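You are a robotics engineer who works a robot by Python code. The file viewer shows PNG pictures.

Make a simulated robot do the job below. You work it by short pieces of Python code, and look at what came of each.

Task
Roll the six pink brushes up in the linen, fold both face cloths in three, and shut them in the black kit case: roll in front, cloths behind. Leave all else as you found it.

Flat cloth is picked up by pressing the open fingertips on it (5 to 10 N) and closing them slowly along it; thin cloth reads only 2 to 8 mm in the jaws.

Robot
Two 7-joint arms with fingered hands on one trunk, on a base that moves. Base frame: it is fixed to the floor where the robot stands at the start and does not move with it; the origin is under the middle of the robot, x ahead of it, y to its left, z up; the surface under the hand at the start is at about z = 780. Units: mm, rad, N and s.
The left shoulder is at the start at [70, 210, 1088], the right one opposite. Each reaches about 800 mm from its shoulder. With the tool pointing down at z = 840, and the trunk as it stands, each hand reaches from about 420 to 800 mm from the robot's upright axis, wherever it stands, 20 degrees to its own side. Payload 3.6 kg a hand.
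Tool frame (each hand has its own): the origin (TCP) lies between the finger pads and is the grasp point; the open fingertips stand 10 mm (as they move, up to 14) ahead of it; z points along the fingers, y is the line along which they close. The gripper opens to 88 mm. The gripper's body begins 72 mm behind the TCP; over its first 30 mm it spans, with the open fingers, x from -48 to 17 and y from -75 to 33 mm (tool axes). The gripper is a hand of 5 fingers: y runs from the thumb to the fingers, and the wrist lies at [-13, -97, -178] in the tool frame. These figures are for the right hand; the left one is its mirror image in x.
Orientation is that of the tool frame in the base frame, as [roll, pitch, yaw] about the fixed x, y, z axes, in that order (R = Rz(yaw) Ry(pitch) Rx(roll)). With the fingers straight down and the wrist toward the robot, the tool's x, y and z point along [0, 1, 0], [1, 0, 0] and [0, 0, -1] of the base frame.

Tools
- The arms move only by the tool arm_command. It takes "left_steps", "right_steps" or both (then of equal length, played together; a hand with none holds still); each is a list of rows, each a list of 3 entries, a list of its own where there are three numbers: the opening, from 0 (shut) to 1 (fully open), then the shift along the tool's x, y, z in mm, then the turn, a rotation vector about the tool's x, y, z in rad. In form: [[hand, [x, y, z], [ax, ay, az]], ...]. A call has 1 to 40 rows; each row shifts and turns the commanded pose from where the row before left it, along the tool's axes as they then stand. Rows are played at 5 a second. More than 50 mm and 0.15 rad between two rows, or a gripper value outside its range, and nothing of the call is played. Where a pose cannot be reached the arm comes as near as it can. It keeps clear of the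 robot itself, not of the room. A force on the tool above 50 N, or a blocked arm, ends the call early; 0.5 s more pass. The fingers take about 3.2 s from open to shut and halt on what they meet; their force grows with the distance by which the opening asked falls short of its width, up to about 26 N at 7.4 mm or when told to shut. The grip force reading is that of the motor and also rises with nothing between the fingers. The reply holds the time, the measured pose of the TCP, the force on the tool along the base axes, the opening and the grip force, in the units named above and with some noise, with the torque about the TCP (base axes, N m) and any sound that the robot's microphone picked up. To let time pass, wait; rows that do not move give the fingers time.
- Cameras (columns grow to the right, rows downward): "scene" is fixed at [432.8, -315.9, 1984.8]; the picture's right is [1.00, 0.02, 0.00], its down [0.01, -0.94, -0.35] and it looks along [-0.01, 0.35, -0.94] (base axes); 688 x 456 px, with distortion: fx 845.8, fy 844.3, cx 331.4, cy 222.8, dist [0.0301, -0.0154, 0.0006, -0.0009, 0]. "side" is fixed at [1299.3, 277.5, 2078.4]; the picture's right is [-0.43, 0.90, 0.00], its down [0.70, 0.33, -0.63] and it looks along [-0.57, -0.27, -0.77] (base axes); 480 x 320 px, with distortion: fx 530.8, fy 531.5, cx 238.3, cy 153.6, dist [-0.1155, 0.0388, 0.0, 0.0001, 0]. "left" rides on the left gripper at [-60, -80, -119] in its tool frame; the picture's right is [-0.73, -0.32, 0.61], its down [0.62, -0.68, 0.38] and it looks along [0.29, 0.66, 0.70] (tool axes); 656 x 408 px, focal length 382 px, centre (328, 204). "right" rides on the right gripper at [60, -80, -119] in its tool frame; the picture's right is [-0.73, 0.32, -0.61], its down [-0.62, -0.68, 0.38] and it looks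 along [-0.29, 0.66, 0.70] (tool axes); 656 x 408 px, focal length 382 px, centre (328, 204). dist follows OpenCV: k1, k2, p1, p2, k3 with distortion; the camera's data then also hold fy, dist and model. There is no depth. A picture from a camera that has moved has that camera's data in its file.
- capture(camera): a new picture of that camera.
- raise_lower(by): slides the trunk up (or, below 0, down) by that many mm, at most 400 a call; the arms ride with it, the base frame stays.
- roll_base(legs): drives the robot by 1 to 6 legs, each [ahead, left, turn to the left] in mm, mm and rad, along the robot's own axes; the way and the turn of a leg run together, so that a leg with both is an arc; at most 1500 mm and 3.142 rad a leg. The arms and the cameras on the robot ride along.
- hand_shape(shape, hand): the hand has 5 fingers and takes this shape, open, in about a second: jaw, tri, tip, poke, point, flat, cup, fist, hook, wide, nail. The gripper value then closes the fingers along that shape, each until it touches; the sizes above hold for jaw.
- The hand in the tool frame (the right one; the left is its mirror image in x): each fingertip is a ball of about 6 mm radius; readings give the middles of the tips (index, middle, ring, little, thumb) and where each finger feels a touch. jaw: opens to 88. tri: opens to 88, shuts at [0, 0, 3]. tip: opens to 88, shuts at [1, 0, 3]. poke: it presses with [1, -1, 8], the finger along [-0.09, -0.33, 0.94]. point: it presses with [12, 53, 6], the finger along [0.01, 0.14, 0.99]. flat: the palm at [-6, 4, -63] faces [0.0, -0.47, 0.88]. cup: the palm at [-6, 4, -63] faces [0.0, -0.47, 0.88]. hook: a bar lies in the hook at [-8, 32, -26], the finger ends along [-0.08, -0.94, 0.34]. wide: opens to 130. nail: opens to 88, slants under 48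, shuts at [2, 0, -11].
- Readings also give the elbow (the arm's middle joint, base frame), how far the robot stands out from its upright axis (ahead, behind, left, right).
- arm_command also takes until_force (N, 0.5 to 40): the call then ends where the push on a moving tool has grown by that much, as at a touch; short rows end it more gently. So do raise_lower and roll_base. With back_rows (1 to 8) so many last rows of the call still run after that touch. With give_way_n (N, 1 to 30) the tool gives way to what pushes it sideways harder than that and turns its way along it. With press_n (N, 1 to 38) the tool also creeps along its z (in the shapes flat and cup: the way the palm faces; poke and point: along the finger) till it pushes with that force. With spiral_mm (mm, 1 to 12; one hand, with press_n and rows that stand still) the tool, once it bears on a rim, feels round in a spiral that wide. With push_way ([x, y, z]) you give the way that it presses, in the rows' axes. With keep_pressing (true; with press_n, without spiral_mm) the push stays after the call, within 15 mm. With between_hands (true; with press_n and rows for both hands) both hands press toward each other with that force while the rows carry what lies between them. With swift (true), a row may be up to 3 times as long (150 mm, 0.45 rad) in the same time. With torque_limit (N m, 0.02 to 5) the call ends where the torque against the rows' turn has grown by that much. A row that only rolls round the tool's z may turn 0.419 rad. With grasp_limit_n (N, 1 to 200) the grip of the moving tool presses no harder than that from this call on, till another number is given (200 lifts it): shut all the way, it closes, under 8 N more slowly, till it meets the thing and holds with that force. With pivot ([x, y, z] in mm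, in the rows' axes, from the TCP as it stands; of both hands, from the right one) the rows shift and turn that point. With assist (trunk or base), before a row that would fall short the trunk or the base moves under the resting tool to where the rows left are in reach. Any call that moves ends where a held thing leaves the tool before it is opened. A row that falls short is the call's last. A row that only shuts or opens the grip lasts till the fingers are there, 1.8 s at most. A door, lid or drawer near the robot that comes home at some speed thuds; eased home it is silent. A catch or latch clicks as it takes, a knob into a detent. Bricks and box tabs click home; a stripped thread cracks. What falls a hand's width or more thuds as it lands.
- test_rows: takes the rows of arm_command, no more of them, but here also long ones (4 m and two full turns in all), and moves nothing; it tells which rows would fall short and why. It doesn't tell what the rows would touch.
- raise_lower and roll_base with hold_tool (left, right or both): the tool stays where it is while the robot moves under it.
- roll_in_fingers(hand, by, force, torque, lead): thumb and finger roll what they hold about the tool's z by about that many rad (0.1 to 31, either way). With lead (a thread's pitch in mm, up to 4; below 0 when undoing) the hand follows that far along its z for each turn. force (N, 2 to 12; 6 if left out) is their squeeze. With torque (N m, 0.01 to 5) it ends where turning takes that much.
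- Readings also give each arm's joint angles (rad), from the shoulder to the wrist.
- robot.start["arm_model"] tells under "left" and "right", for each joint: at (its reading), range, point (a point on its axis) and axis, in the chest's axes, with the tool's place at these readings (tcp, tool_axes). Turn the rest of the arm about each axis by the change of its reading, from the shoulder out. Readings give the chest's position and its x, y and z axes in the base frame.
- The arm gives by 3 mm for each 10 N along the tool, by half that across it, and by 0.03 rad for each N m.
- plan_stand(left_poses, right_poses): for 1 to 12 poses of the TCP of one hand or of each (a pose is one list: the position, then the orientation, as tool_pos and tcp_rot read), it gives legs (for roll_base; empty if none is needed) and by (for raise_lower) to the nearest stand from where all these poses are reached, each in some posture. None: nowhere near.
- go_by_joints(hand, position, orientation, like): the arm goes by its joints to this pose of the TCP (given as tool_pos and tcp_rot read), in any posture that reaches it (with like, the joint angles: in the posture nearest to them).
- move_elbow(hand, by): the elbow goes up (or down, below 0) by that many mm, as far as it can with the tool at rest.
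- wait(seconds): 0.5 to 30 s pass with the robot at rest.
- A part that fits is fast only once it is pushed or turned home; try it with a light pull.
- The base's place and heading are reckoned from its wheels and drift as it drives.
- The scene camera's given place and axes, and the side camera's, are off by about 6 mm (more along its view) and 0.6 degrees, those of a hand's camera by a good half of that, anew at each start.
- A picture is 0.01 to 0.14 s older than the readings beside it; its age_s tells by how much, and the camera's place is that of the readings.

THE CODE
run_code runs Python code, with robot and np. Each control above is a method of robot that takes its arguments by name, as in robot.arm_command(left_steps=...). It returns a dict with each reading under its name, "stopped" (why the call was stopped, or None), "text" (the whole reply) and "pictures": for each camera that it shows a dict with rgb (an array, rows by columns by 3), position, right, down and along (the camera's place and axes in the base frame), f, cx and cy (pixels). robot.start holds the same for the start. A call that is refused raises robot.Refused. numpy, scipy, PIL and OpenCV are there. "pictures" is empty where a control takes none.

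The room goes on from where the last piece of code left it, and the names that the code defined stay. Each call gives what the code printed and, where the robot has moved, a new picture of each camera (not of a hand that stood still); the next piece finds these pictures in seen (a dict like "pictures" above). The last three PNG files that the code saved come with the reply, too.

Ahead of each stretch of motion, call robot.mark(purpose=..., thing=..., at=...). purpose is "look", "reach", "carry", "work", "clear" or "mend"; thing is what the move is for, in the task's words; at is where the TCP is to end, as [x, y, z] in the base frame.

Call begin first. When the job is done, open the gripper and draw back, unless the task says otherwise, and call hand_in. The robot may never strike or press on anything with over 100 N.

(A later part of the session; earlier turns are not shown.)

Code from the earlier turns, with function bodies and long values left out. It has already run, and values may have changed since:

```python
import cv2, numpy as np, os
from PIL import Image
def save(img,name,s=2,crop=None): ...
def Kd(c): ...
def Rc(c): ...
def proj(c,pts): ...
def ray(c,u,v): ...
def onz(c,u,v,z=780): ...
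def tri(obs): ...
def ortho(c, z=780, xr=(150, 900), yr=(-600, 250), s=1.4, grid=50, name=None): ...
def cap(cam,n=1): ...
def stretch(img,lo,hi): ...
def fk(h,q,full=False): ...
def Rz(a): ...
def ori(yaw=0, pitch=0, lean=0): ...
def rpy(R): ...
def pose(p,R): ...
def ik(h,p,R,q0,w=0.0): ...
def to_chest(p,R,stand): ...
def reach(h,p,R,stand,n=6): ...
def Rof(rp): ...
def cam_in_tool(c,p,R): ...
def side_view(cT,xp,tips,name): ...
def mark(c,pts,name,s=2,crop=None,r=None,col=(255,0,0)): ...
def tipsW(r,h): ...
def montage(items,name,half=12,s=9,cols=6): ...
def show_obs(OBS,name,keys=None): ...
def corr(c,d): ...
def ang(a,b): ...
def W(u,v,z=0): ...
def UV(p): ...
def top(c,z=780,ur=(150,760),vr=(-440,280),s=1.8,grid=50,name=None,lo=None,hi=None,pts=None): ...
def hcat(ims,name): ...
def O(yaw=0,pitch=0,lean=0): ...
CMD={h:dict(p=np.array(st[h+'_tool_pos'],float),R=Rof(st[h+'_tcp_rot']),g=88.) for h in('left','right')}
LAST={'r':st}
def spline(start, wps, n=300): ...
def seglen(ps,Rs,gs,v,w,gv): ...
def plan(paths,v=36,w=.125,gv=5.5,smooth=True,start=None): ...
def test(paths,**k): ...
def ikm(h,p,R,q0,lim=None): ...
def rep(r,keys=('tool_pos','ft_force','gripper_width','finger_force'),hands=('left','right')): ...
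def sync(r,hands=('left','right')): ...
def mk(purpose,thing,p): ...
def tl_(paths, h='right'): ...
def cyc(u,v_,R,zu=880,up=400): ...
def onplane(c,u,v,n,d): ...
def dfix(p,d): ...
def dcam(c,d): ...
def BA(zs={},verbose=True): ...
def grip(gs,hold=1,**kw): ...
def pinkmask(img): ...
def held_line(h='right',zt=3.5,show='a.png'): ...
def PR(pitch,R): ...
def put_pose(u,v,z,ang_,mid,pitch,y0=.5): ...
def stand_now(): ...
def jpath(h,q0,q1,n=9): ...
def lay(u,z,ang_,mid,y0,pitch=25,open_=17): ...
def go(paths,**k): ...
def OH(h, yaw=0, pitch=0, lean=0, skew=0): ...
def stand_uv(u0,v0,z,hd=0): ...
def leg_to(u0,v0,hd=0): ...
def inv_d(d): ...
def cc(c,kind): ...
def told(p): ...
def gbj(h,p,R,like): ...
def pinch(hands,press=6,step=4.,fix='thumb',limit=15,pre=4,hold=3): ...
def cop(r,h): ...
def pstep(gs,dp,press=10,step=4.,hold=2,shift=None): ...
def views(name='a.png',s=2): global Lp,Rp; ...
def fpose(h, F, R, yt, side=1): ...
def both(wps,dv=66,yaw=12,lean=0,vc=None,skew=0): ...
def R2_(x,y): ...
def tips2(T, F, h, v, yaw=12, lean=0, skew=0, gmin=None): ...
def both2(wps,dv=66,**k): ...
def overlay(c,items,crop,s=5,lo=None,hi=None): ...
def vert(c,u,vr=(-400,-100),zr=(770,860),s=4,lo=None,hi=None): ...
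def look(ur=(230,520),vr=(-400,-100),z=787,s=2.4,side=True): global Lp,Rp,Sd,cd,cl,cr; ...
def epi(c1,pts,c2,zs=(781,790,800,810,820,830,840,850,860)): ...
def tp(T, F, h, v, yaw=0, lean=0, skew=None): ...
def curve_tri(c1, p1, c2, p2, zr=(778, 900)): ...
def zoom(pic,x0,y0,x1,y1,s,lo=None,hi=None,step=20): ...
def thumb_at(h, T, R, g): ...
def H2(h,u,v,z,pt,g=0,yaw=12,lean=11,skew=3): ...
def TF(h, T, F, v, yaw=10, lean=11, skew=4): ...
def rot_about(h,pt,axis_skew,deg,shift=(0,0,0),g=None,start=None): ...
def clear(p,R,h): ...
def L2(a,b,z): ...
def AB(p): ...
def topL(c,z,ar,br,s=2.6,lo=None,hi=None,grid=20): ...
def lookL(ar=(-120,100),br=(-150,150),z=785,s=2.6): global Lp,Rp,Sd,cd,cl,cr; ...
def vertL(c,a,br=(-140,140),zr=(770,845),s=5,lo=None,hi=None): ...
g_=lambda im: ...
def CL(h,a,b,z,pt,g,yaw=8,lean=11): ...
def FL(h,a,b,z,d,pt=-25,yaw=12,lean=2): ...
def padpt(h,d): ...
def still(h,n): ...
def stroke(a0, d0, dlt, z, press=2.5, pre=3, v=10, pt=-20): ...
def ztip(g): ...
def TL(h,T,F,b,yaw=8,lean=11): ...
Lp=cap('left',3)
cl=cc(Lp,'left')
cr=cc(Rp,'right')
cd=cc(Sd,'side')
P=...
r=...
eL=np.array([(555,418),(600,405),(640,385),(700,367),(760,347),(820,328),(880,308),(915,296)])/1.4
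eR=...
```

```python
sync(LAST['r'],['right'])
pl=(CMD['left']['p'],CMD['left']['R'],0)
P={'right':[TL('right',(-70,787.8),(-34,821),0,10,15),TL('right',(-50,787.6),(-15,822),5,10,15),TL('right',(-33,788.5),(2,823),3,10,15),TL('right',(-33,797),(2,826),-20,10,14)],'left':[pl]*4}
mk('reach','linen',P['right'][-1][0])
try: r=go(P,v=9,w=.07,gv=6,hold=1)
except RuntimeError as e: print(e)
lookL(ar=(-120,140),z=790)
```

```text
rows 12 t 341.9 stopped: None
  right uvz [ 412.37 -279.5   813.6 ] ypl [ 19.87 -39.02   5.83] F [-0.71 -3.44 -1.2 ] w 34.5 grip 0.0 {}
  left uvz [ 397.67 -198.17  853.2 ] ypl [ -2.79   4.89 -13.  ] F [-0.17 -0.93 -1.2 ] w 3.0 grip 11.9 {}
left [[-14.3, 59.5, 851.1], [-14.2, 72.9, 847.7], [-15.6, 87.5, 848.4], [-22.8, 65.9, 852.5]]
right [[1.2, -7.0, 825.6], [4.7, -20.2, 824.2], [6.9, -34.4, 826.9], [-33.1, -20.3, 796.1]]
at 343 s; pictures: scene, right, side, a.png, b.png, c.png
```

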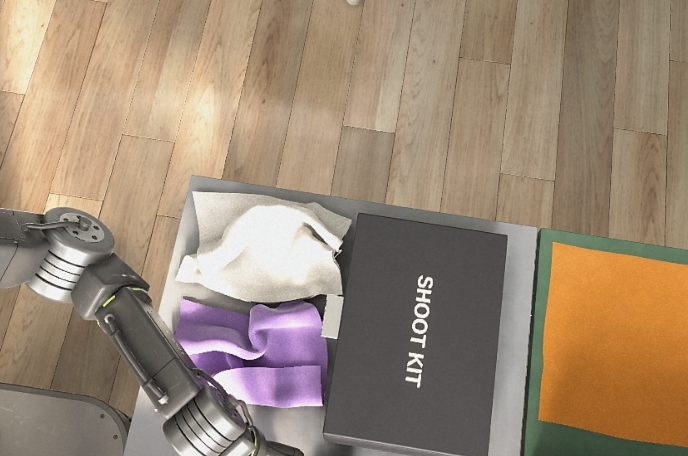

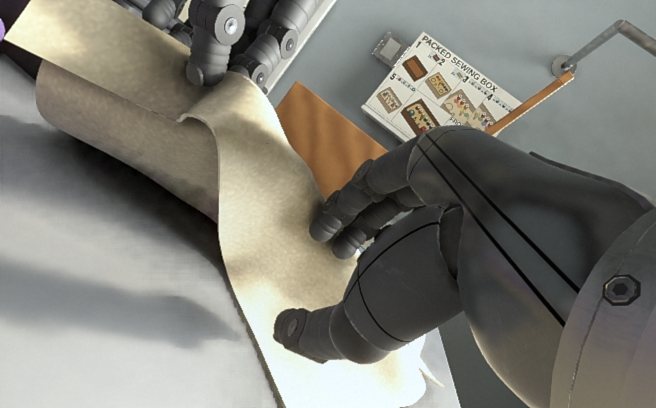

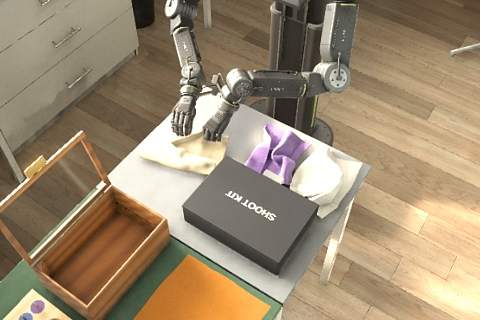

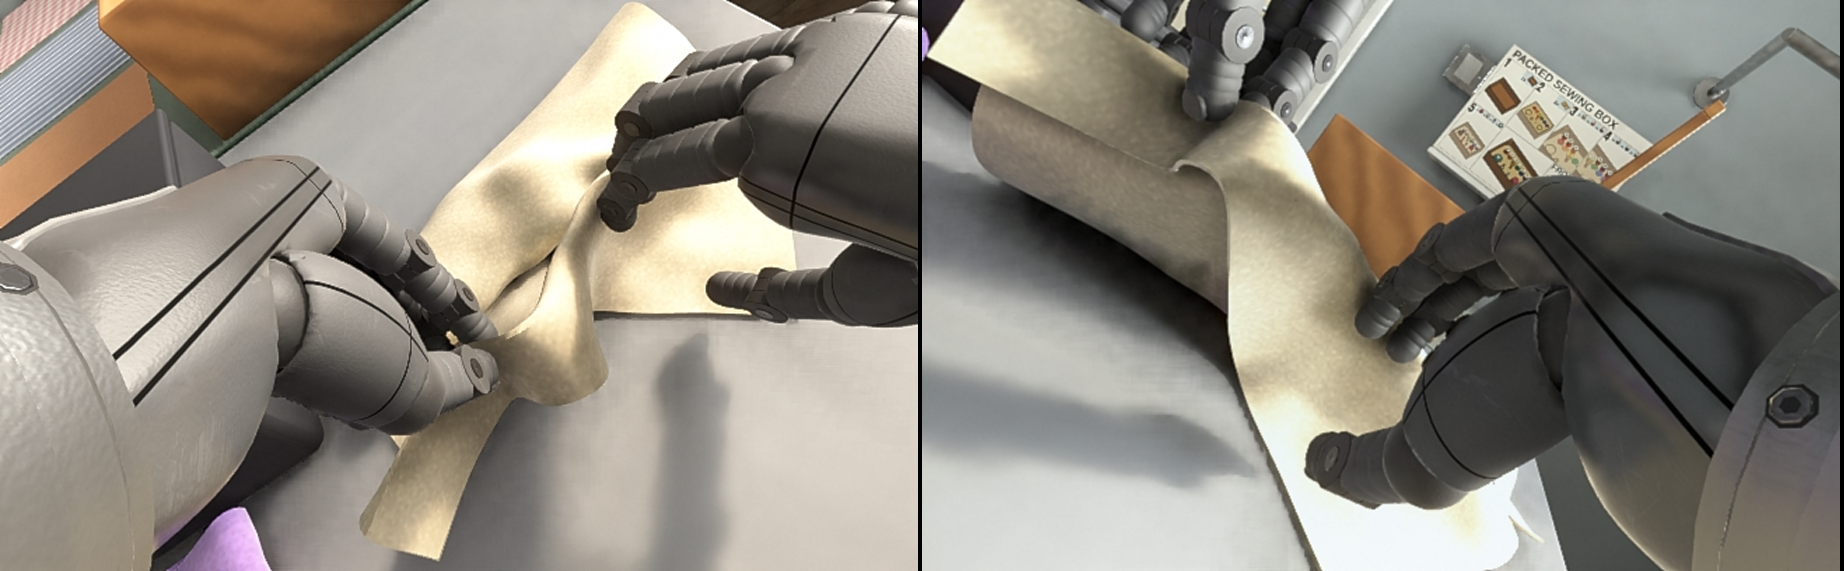

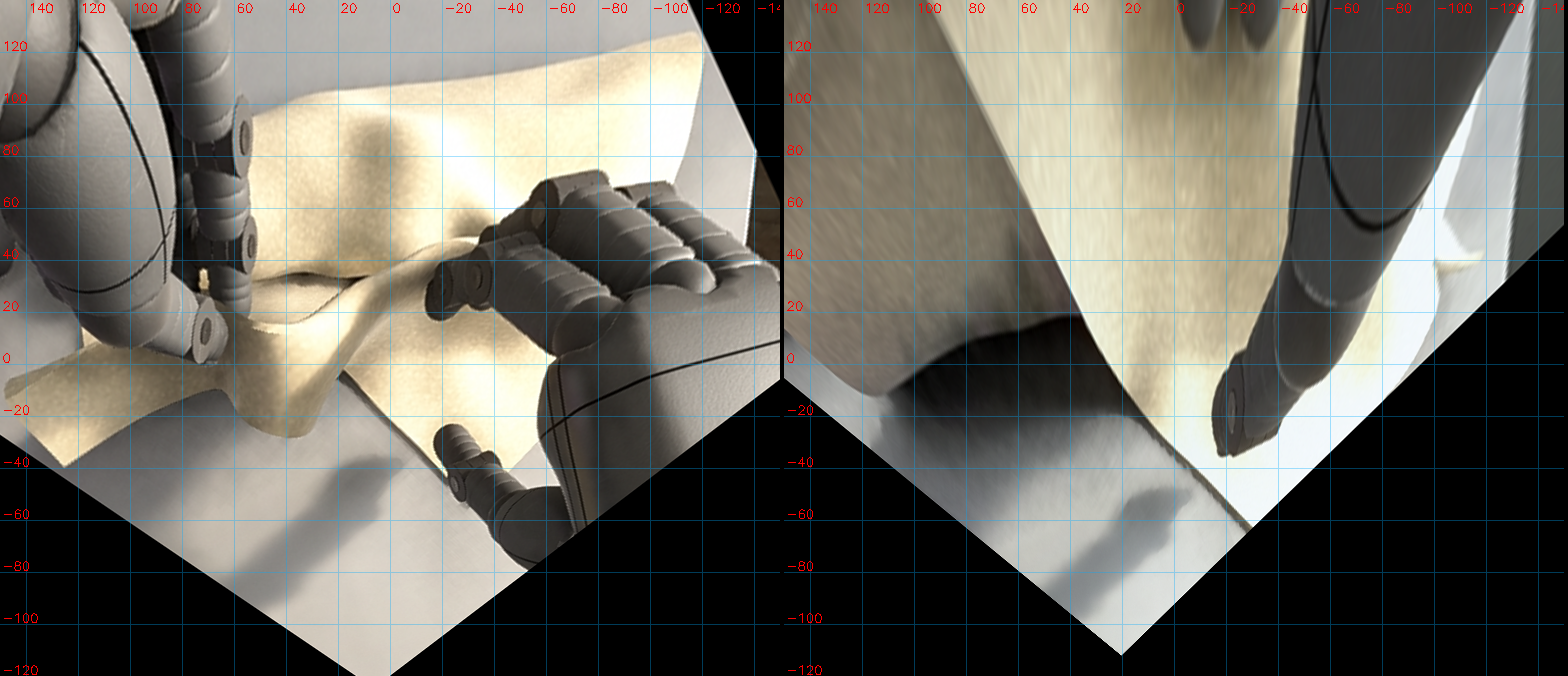

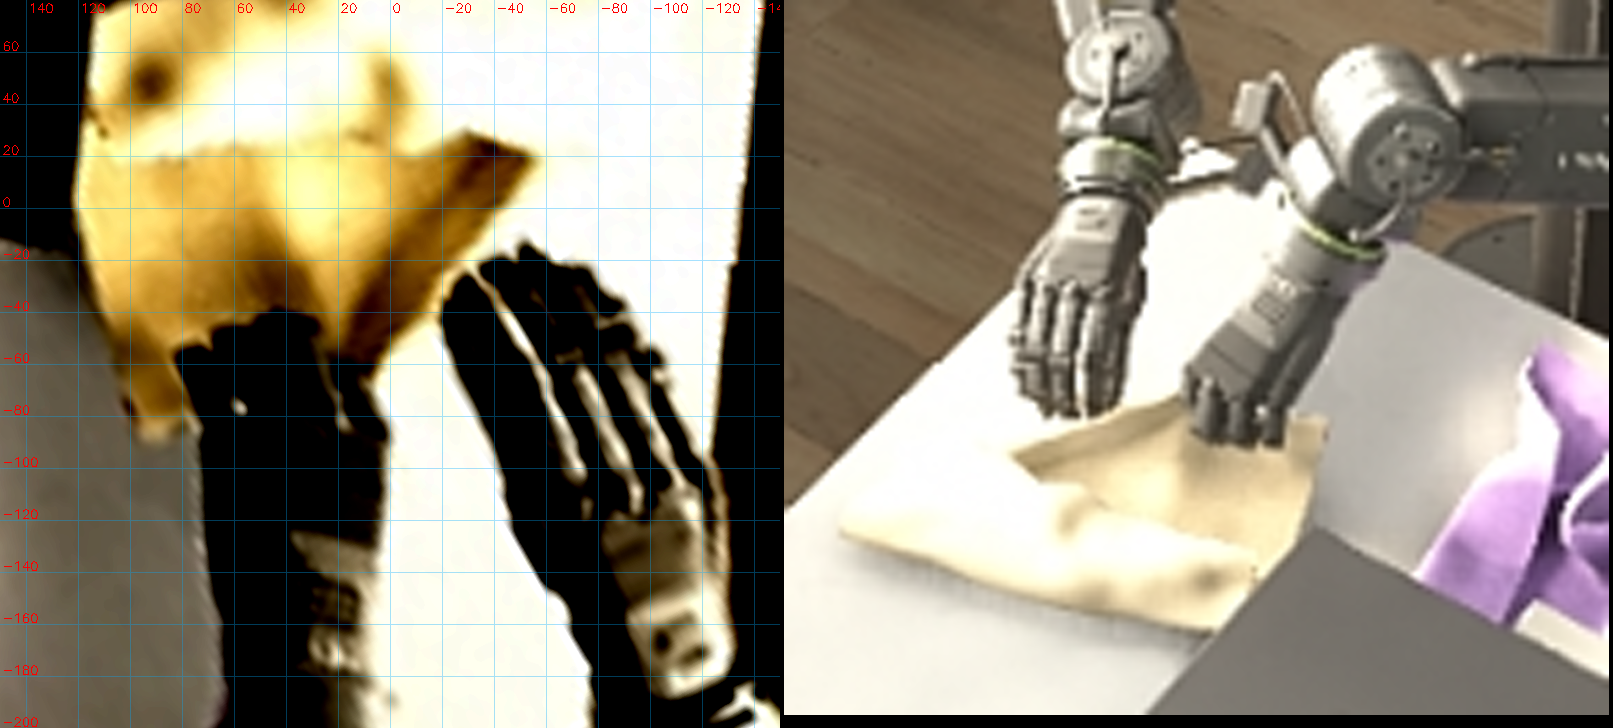

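```python
for nm,pts in (('edge',[(595,312),(700,314),(755,316),(790,318)]),('side',[(797,262),(795,235)])):
    print(nm,[list(AB(onz(cl,x/1.4,y/1.4,782))) for x,y in pts])
for x,y in [(1245,410),(1280,490),(1318,570)]:
    print('R',AB(onz(cr,(x-922)/1.4,y/1.4,782)))
hcat([topL(cl,782,(-130,80),(-130,130),3.2,grid=10),topL(cd,782,(-130,80),(-130,130),3.2,lo=200,hi=255)],'b.png')
Image.fromarray(cv2.resize(Lp['rgb'][90:290,340:656],None,fx=4,fy=4,interpolation=cv2.INTER_CUBIC)).save('a.png')
```

```text
edge [[0.9, 16.4, 782.0], [-28.7, -12.2, 782.0], [-42.6, -25.1, 782.0], [-51.1, -32.6, 782.0]]
side [[-37.2, -51.9, 782.0], [-28.7, -60.6, 782.0]]
R [-13.3   7.1 782. ]
R [-35.6 -14.9 782. ]
R [-51.9 -32.3 782. ]
at 343 s; pictures: b.png, a.png
```

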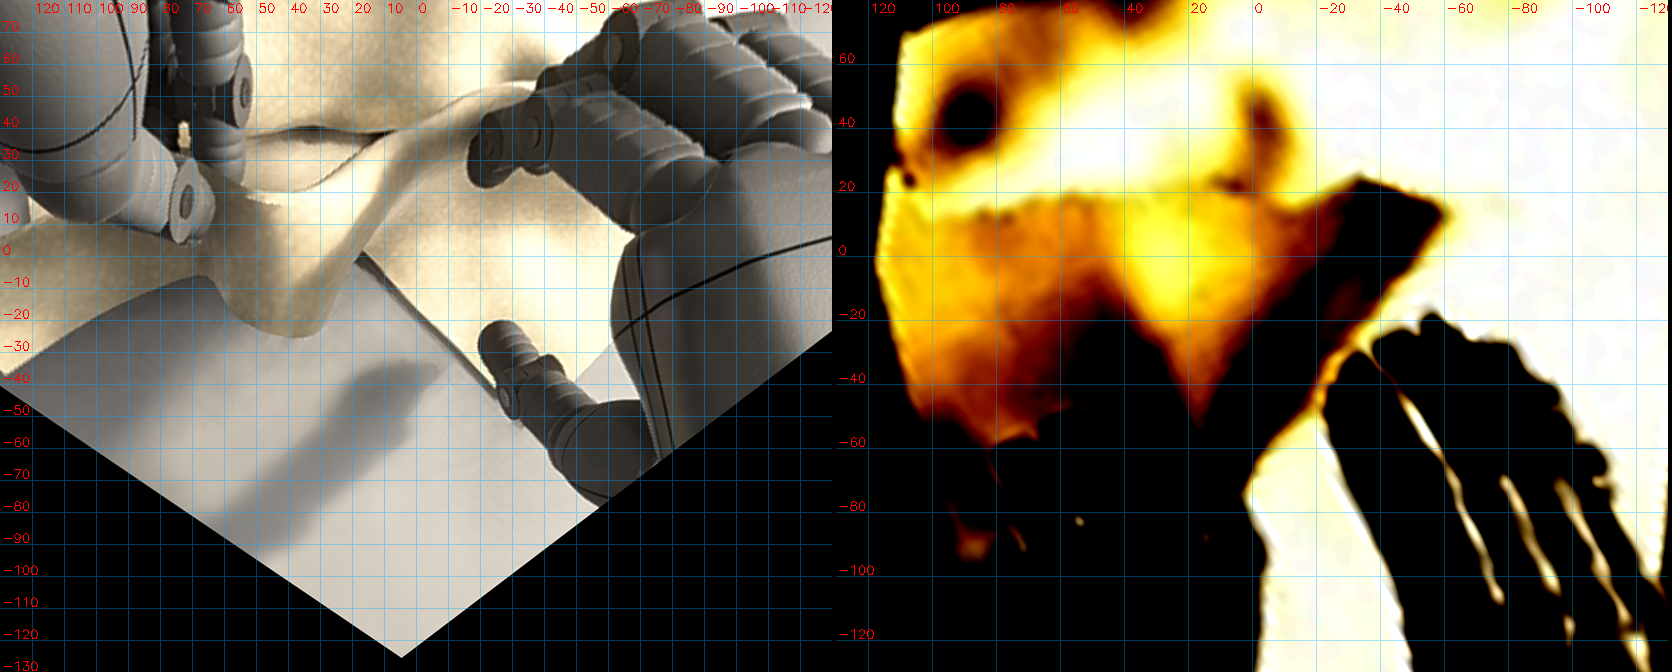

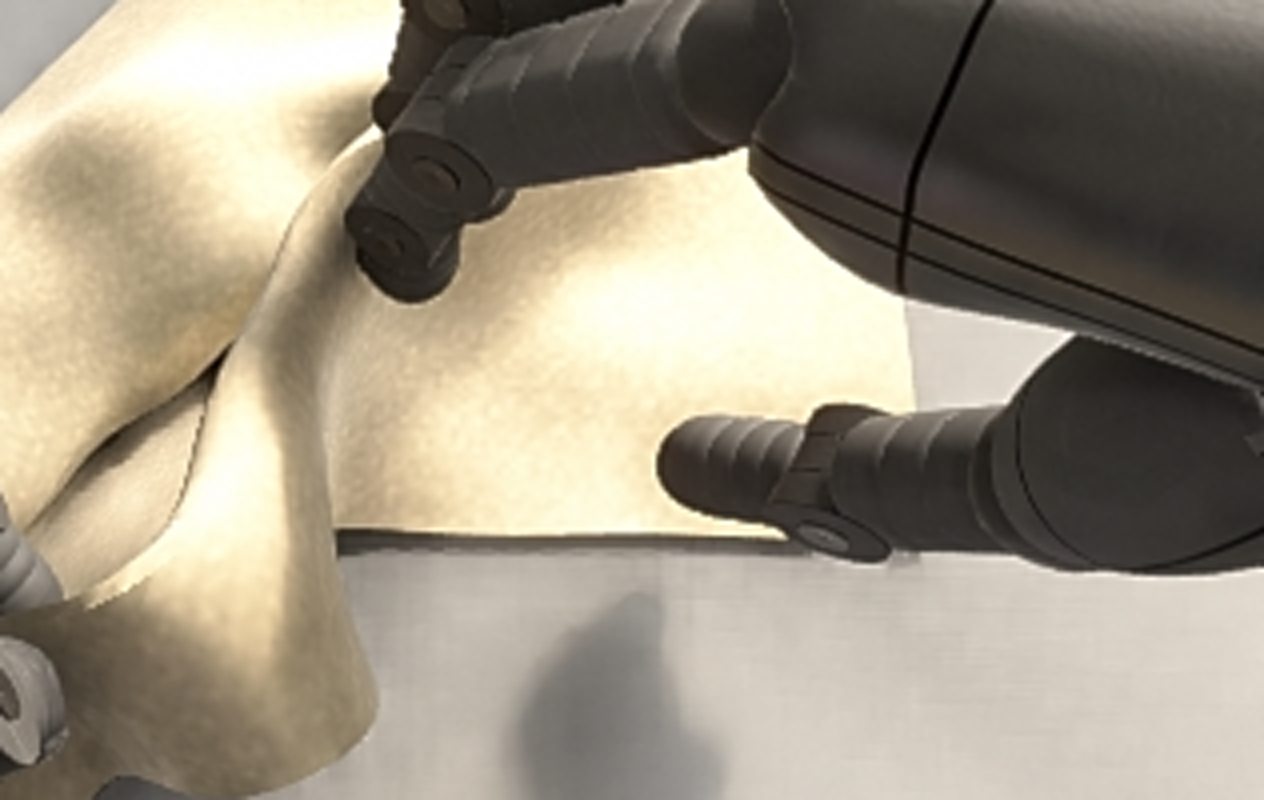

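```python
sync(LAST['r'])
pl=(CMD['left']['p'],CMD['left']['R'],0)
Rt=CL('right',-15,-33,793,-2.5,35,12,6)
P={'right':[CL('right',-17,-27,809,-20,35,11,10),CL('right',-15.5,-33,800,-4,35,12,6),Rt],'left':[pl]*3}
print(test(P,v=8,w=.1))
mk('mend','linen',Rt[0])
r=go(P,v=8,w=.12,hold=1)
t0={h:np.array(r[h+'_torque']) for h in('left','right')};f0={h:np.array(r[h+'_ft_force']) for h in('left','right')}
r=grip({'right':35},hold=5,press_n=9);sync(r,['right'])
print(cop(r,'right'),r['right_fingertips'])
LAST['r']=r
lookL(ar=(-120,140),z=783)
```

```text
every row is in reach
left fingertips at the last pose, as now bent (base frame): [[372.0, -261.0, 850.0], [373.0, -247.0, 847.0], [371.0, -232.0, 847.0], [376.0, -218.0, 854.0], [363.0, -253.0, 852.0]]
right fingertips at the last pose, as now bent (base frame): [[391.0, -343.0, 791.0], [393.0, -357.0, 790.0], [396.0, -371.0, 792.0], [400.0, -384.0, 801.0], [345.0, -357.0, 789.0]]
rows 7 t 348.7 stopped: None
  right uvz [ 416.05 -295.74  793.5 ] ypl [19.02 -2.37  5.68] F [-0.75 -1.12 -0.5 ] w 34.5 grip 0.0 {}
  left uvz [ 397.79 -198.25  853.1 ] ypl [ -2.79   4.89 -13.  ] F [-0.17 -0.93 -0.9 ] w 3.0 grip 11.2 {}
t 350.1 stopped: None
  right uvz [ 416.22 -294.8   791.5 ] ypl [19.1  -2.2   5.62] F [-1.24 -2.61  9.3 ] w 35.2 grip 0.1 {}
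(-28.38945596545405, array([-0.49, -1.49,  9.8 ])) [[4.9, 22.9, 3.6], [-8.8, 22.3, 3.6], [-22.8, 23.2, 0.3], [-36.0, 24.2, -9.9], [-1.4, -23.9, 1.8]]
left [[-14.6, 59.3, 851.3], [-14.6, 72.7, 847.9], [-16.0, 87.3, 848.6], [-23.2, 65.7, 852.7]]
right [[6.5, -22.2, 789.3], [8.8, -35.7, 787.9], [12.6, -49.4, 789.9], [-37.9, -38.3, 788.7]]
at 351 s; pictures: scene, right, side, a.png, b.png, c.png
```

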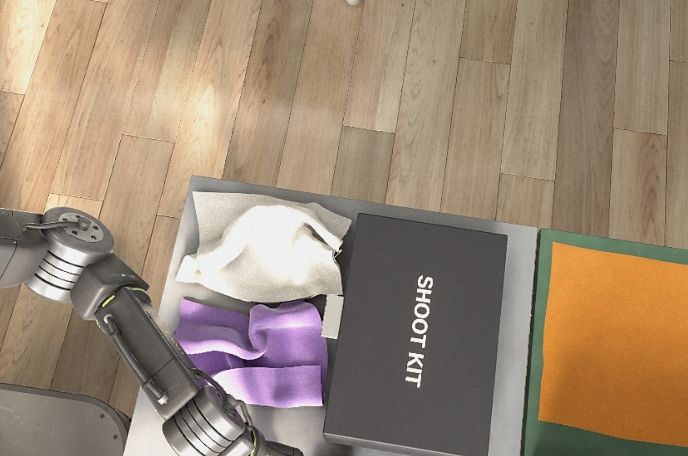

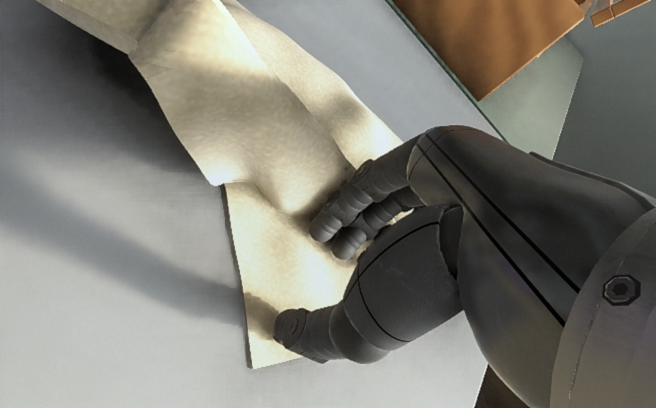

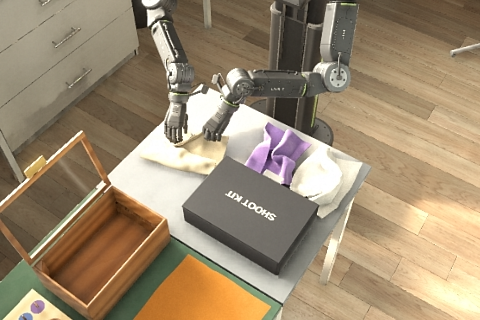

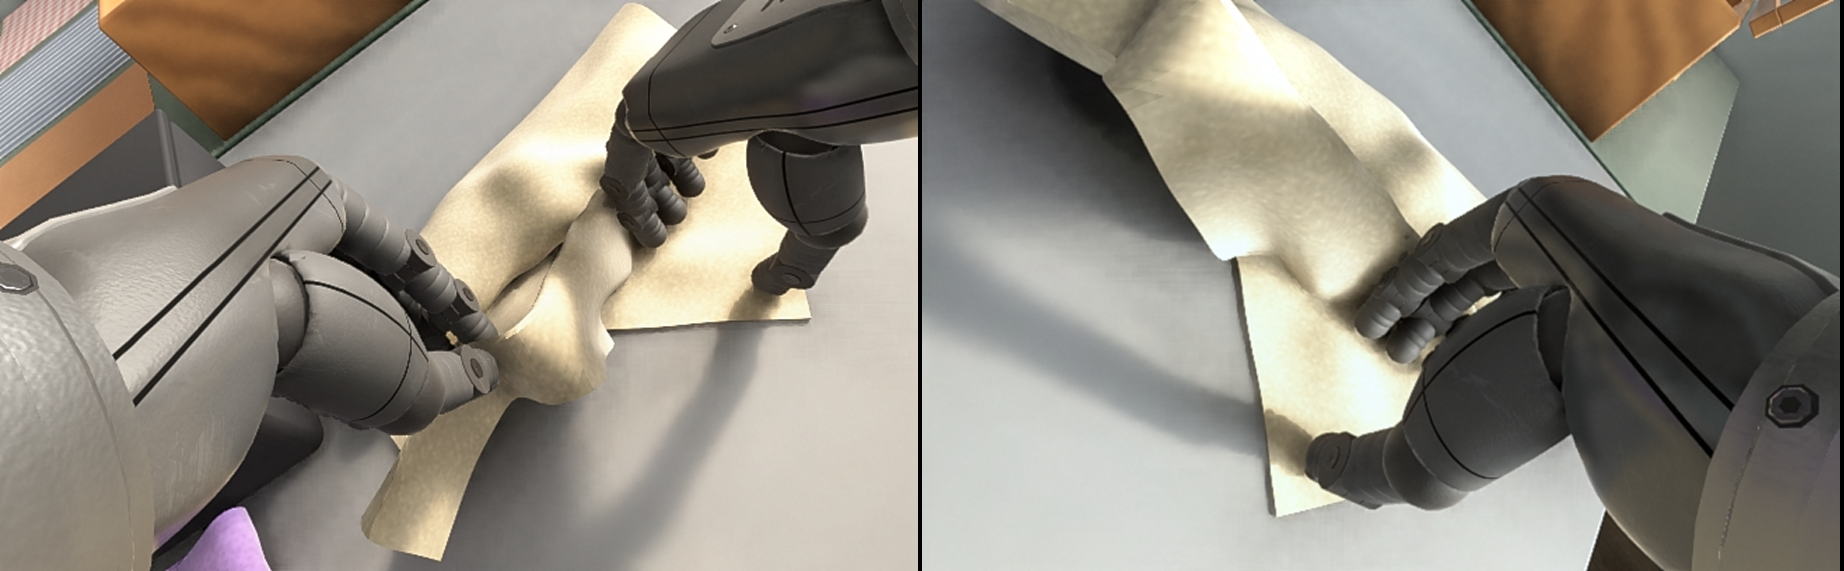

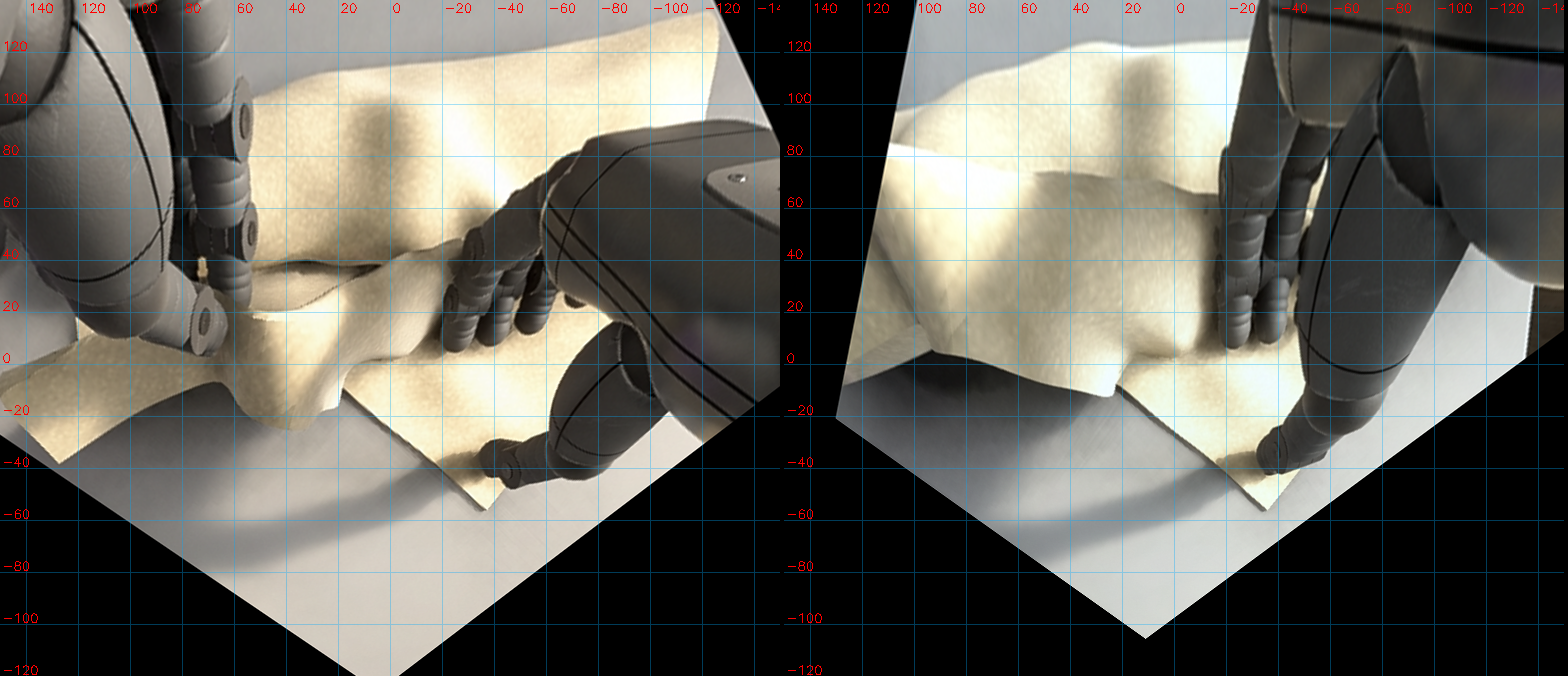

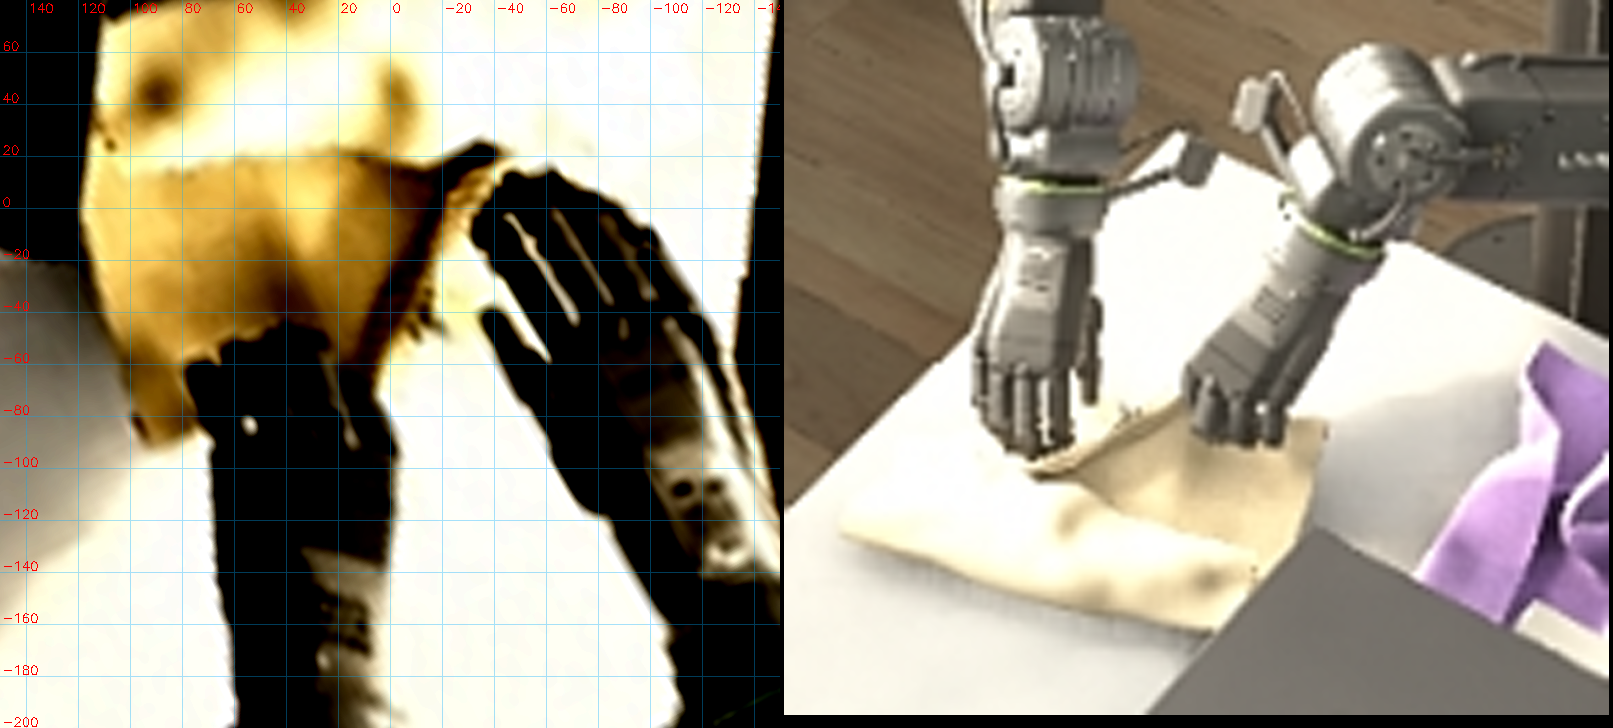

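```python
r=pstep({'right':35},{'right':1.3},press=9,hold=2)
c=cop(r,'right')[0]
d=float(np.clip(-c/22.,-.8,.8));print('trim',d)
r=pstep({'right':20},{'right':d},press=10,step=3.,hold=1)
LAST['r']=r
lookL(ar=(-120,140),z=783)
```

```text
t 355.7 stopped: None
  right uvz [ 416.57 -295.16  791.4 ] ypl [19.21 -1.    5.67] F [ 0.04 -2.32  7.4 ] w 34.5 grip 0.0 {}
    right cop (-22.522688455069577, array([ 0.78, -1.2 ,  7.9 ])) [  4.9  22.9   3.6  -8.8  22.3   3.6   0.1 -23.3   2.1]
trim 0.8
t 357.6 stopped: None
  right uvz [ 417.71 -293.98  789.7 ] ypl [19.37 -1.12  5.9 ] F [ 1.13 -0.85  9.7 ] w 14.0 grip 1.5 {}
    right cop (14.166670142877813, array([ 1.88,  0.27, 10.2 ])) [ 4.9 10.3  3.3 -8.8 11.   2.4  1.3 -7.8  0.9]
left [[-14.6, 59.5, 851.4], [-14.5, 72.9, 848.0], [-15.9, 87.5, 848.7], [-23.1, 65.9, 852.8]]
right [[-4.3, -24.2, 787.1], [-0.7, -37.5, 786.6], [-0.6, -52.6, 786.8], [-21.2, -31.8, 788.8]]
at 358 s; pictures: scene, right, side, a.png, b.png, c.png
```

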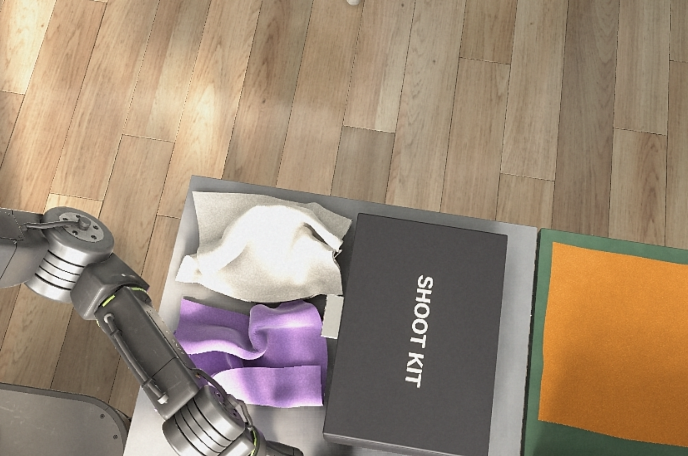

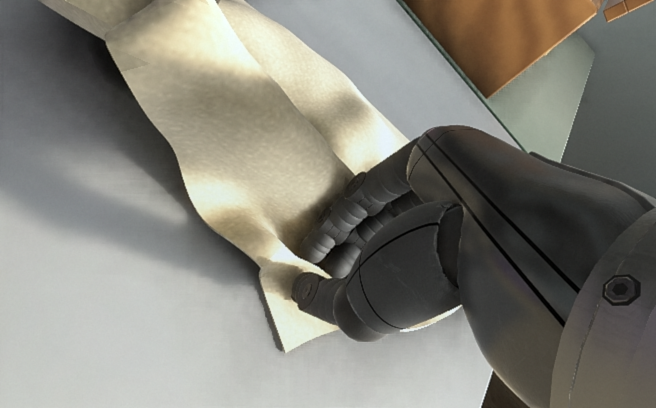

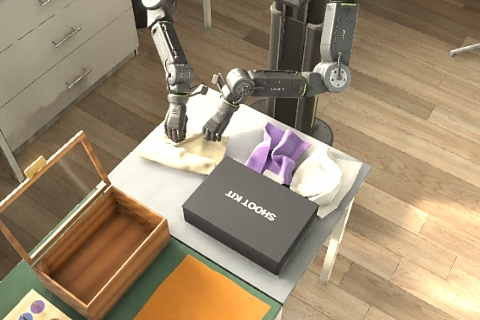

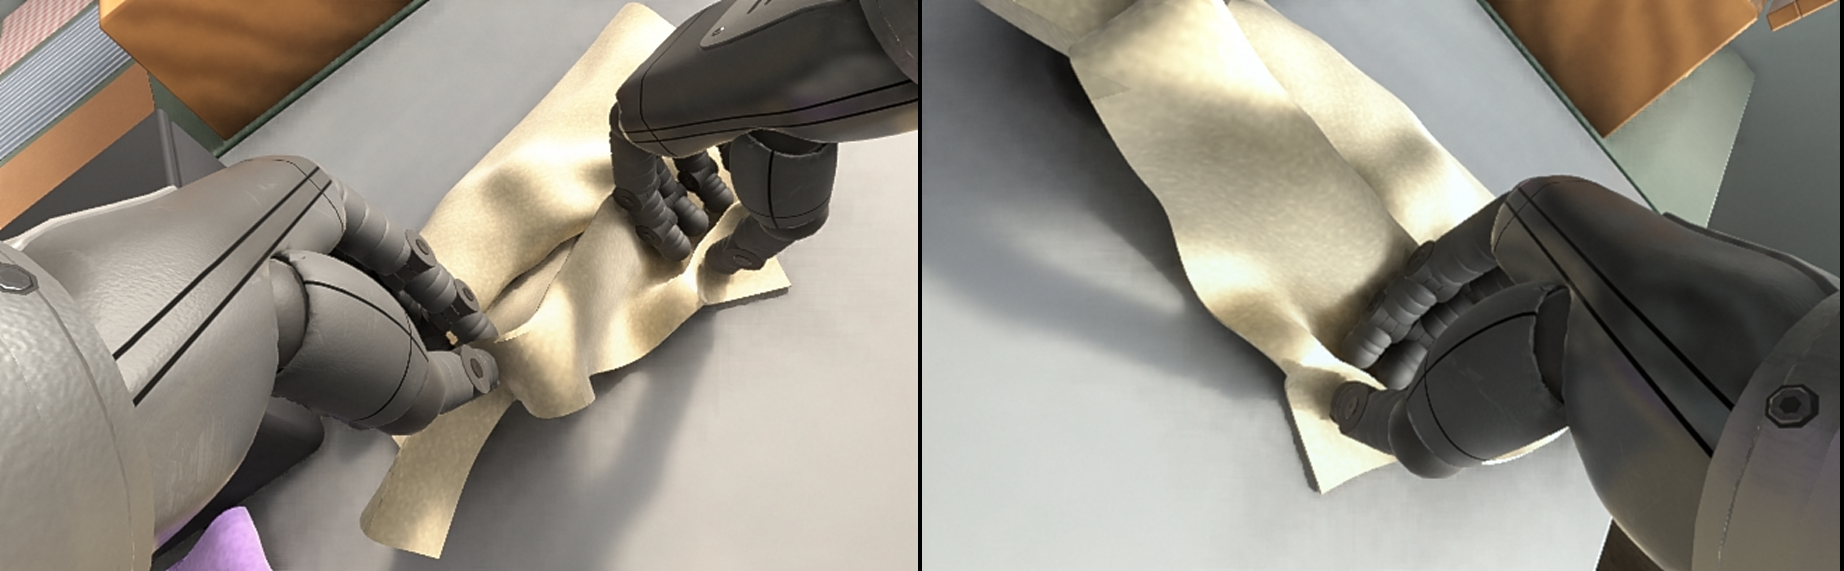

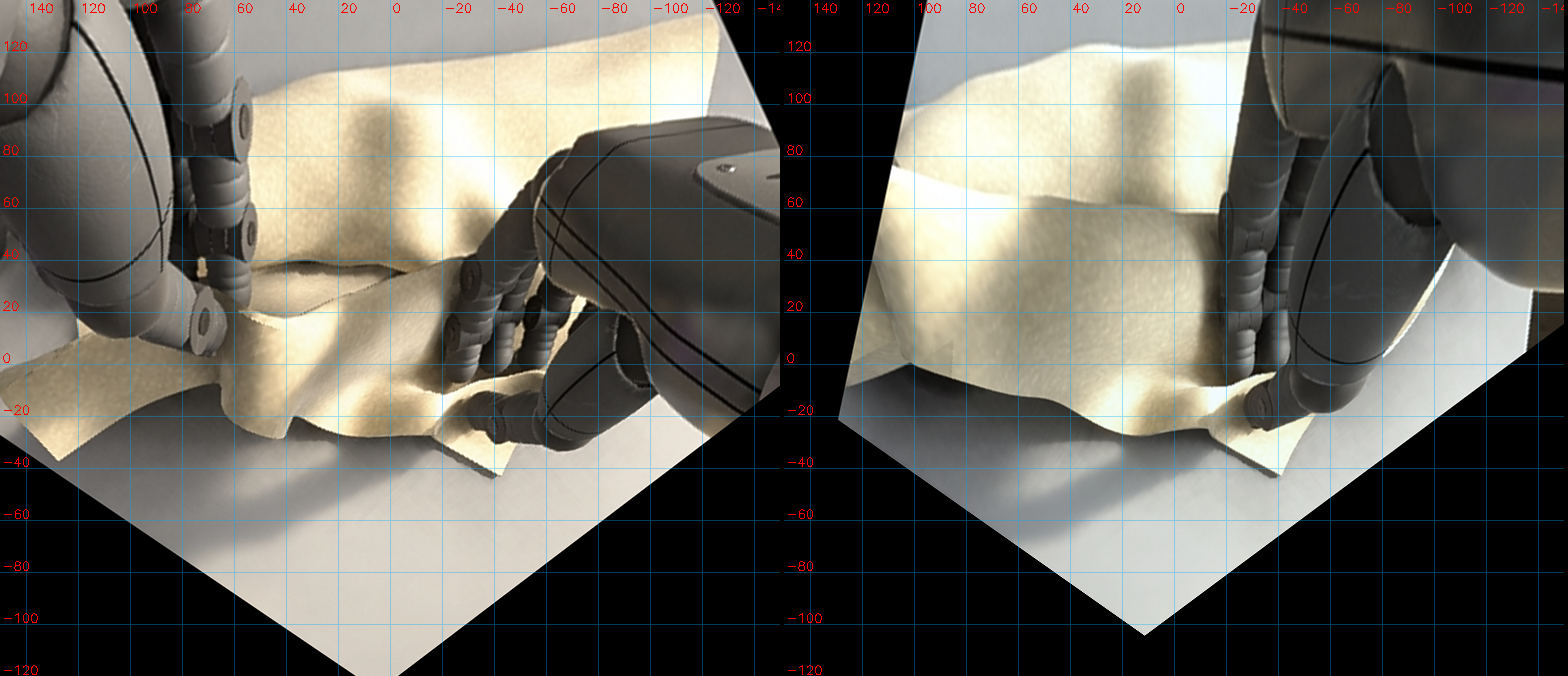

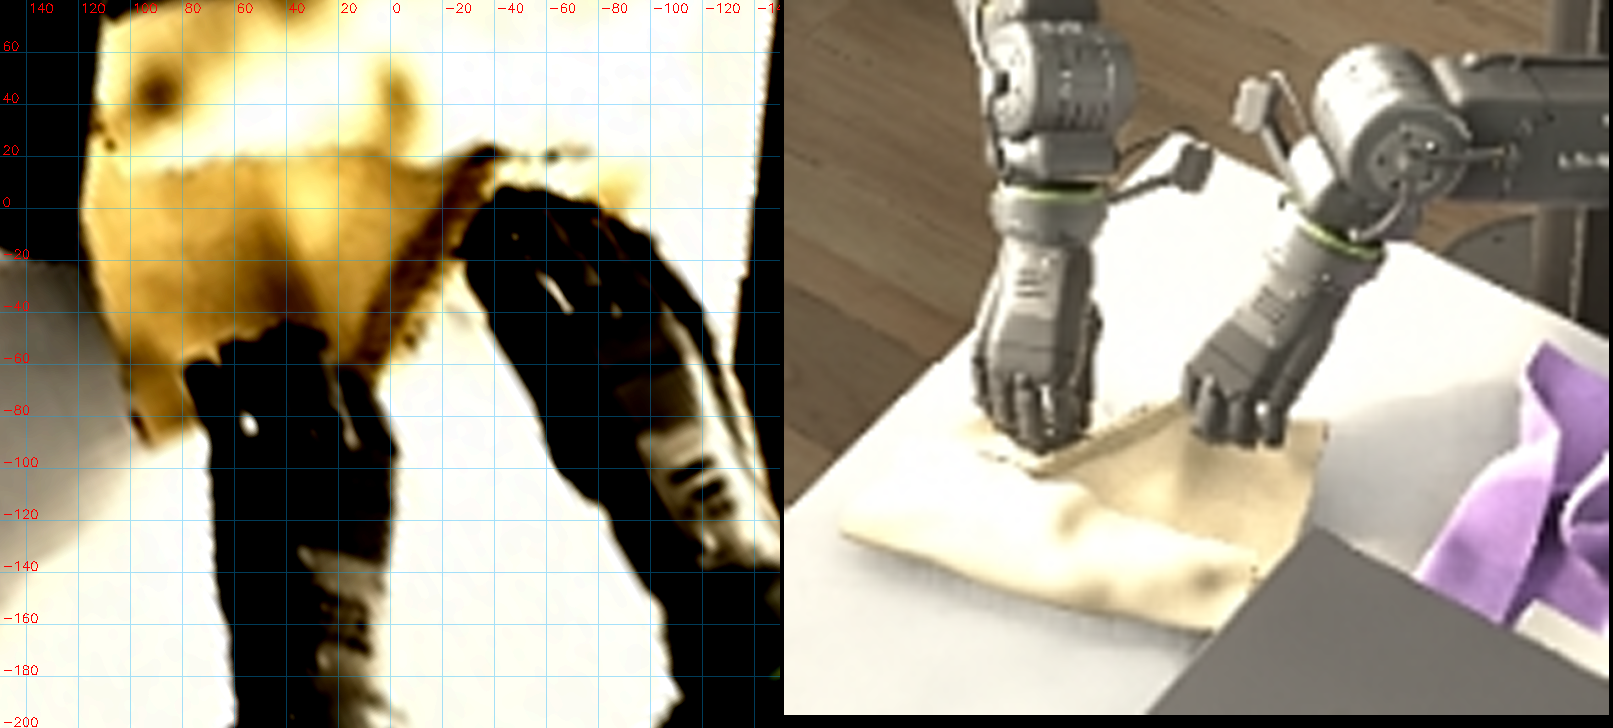

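```python
r=robot.arm_command(right_steps=[[g/130,[0,0,0],[0,0,0]] for g in(13,8,3,0,0)],press_n=5,grasp_limit_n=12);rep(r,hands=['right']);sync(r);CMD['right']['g']=0;LAST['r']=r
print(r['right_fingertips'])
P={'right':[CL('right',-13,-38,802,0,0,12,6),CL('right',-14,-66,828,0,0,10,5),CL('right',0,-84,849,2,0,8,4),CL('right',24,-86,857,5,0,8,4)],
   'left':[CL('left',-22,66,853,5,0,10,12),CL('left',-20,66,854,4,0,10,9),CL('left',-6,67,860,4,0,9,6),CL('left',22,67,866,5,0,8,4)]}
mk('work','linen',CL('right',100,-86,818,12,0)[0])
try: r=go(P,v=12,w=.08,hold=1)
except RuntimeError as e: print(e)
print(r['right_fingertips'])
lookL(ar=(-60,160),z=790)
```

```text
t 359.3 stopped: None
  right uvz [ 417.22 -294.05  790.1 ] ypl [19.33 -0.89  6.07] F [ 0.67 -1.12  6.4 ] w 5.3 grip 12.0 {}
[[4.3, 7.2, 3.7], [-9.4, 6.6, 1.5], [-22.7, 3.1, 0.4], [-36.2, 4.9, -11.1], [0.9, -4.9, 1.2]]
rows 11 t 362.0 stopped: None
  right uvz [ 460.97 -344.57  853.6 ] ypl [15.03  5.4   5.01] F [-0.7   1.31 -0.3 ] w 2.8 grip 12.0 {}
  left uvz [ 440.95 -192.77  866.  ] ypl [-1.21  5.   -4.72] F [ 0.12 -2.21 -0.8 ] w 3.2 grip 11.7 {}
  !! right off by 3.6
[[4.3, 7.2, 3.7], [-9.4, 5.6, 2.3], [-23.2, 1.4, -0.3], [-35.0, 4.3, -9.8], [0.0, -4.0, 1.3]]
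left [[29.4, 59.9, 863.2], [29.4, 73.8, 861.7], [27.8, 88.2, 864.4], [20.6, 65.2, 865.3]]
right [[29.6, -81.5, 849.6], [30.0, -95.3, 850.0], [27.9, -109.7, 851.7], [19.4, -87.5, 852.7]]
at 362 s; pictures: scene, right, left, side, a.png, b.png, c.png
```

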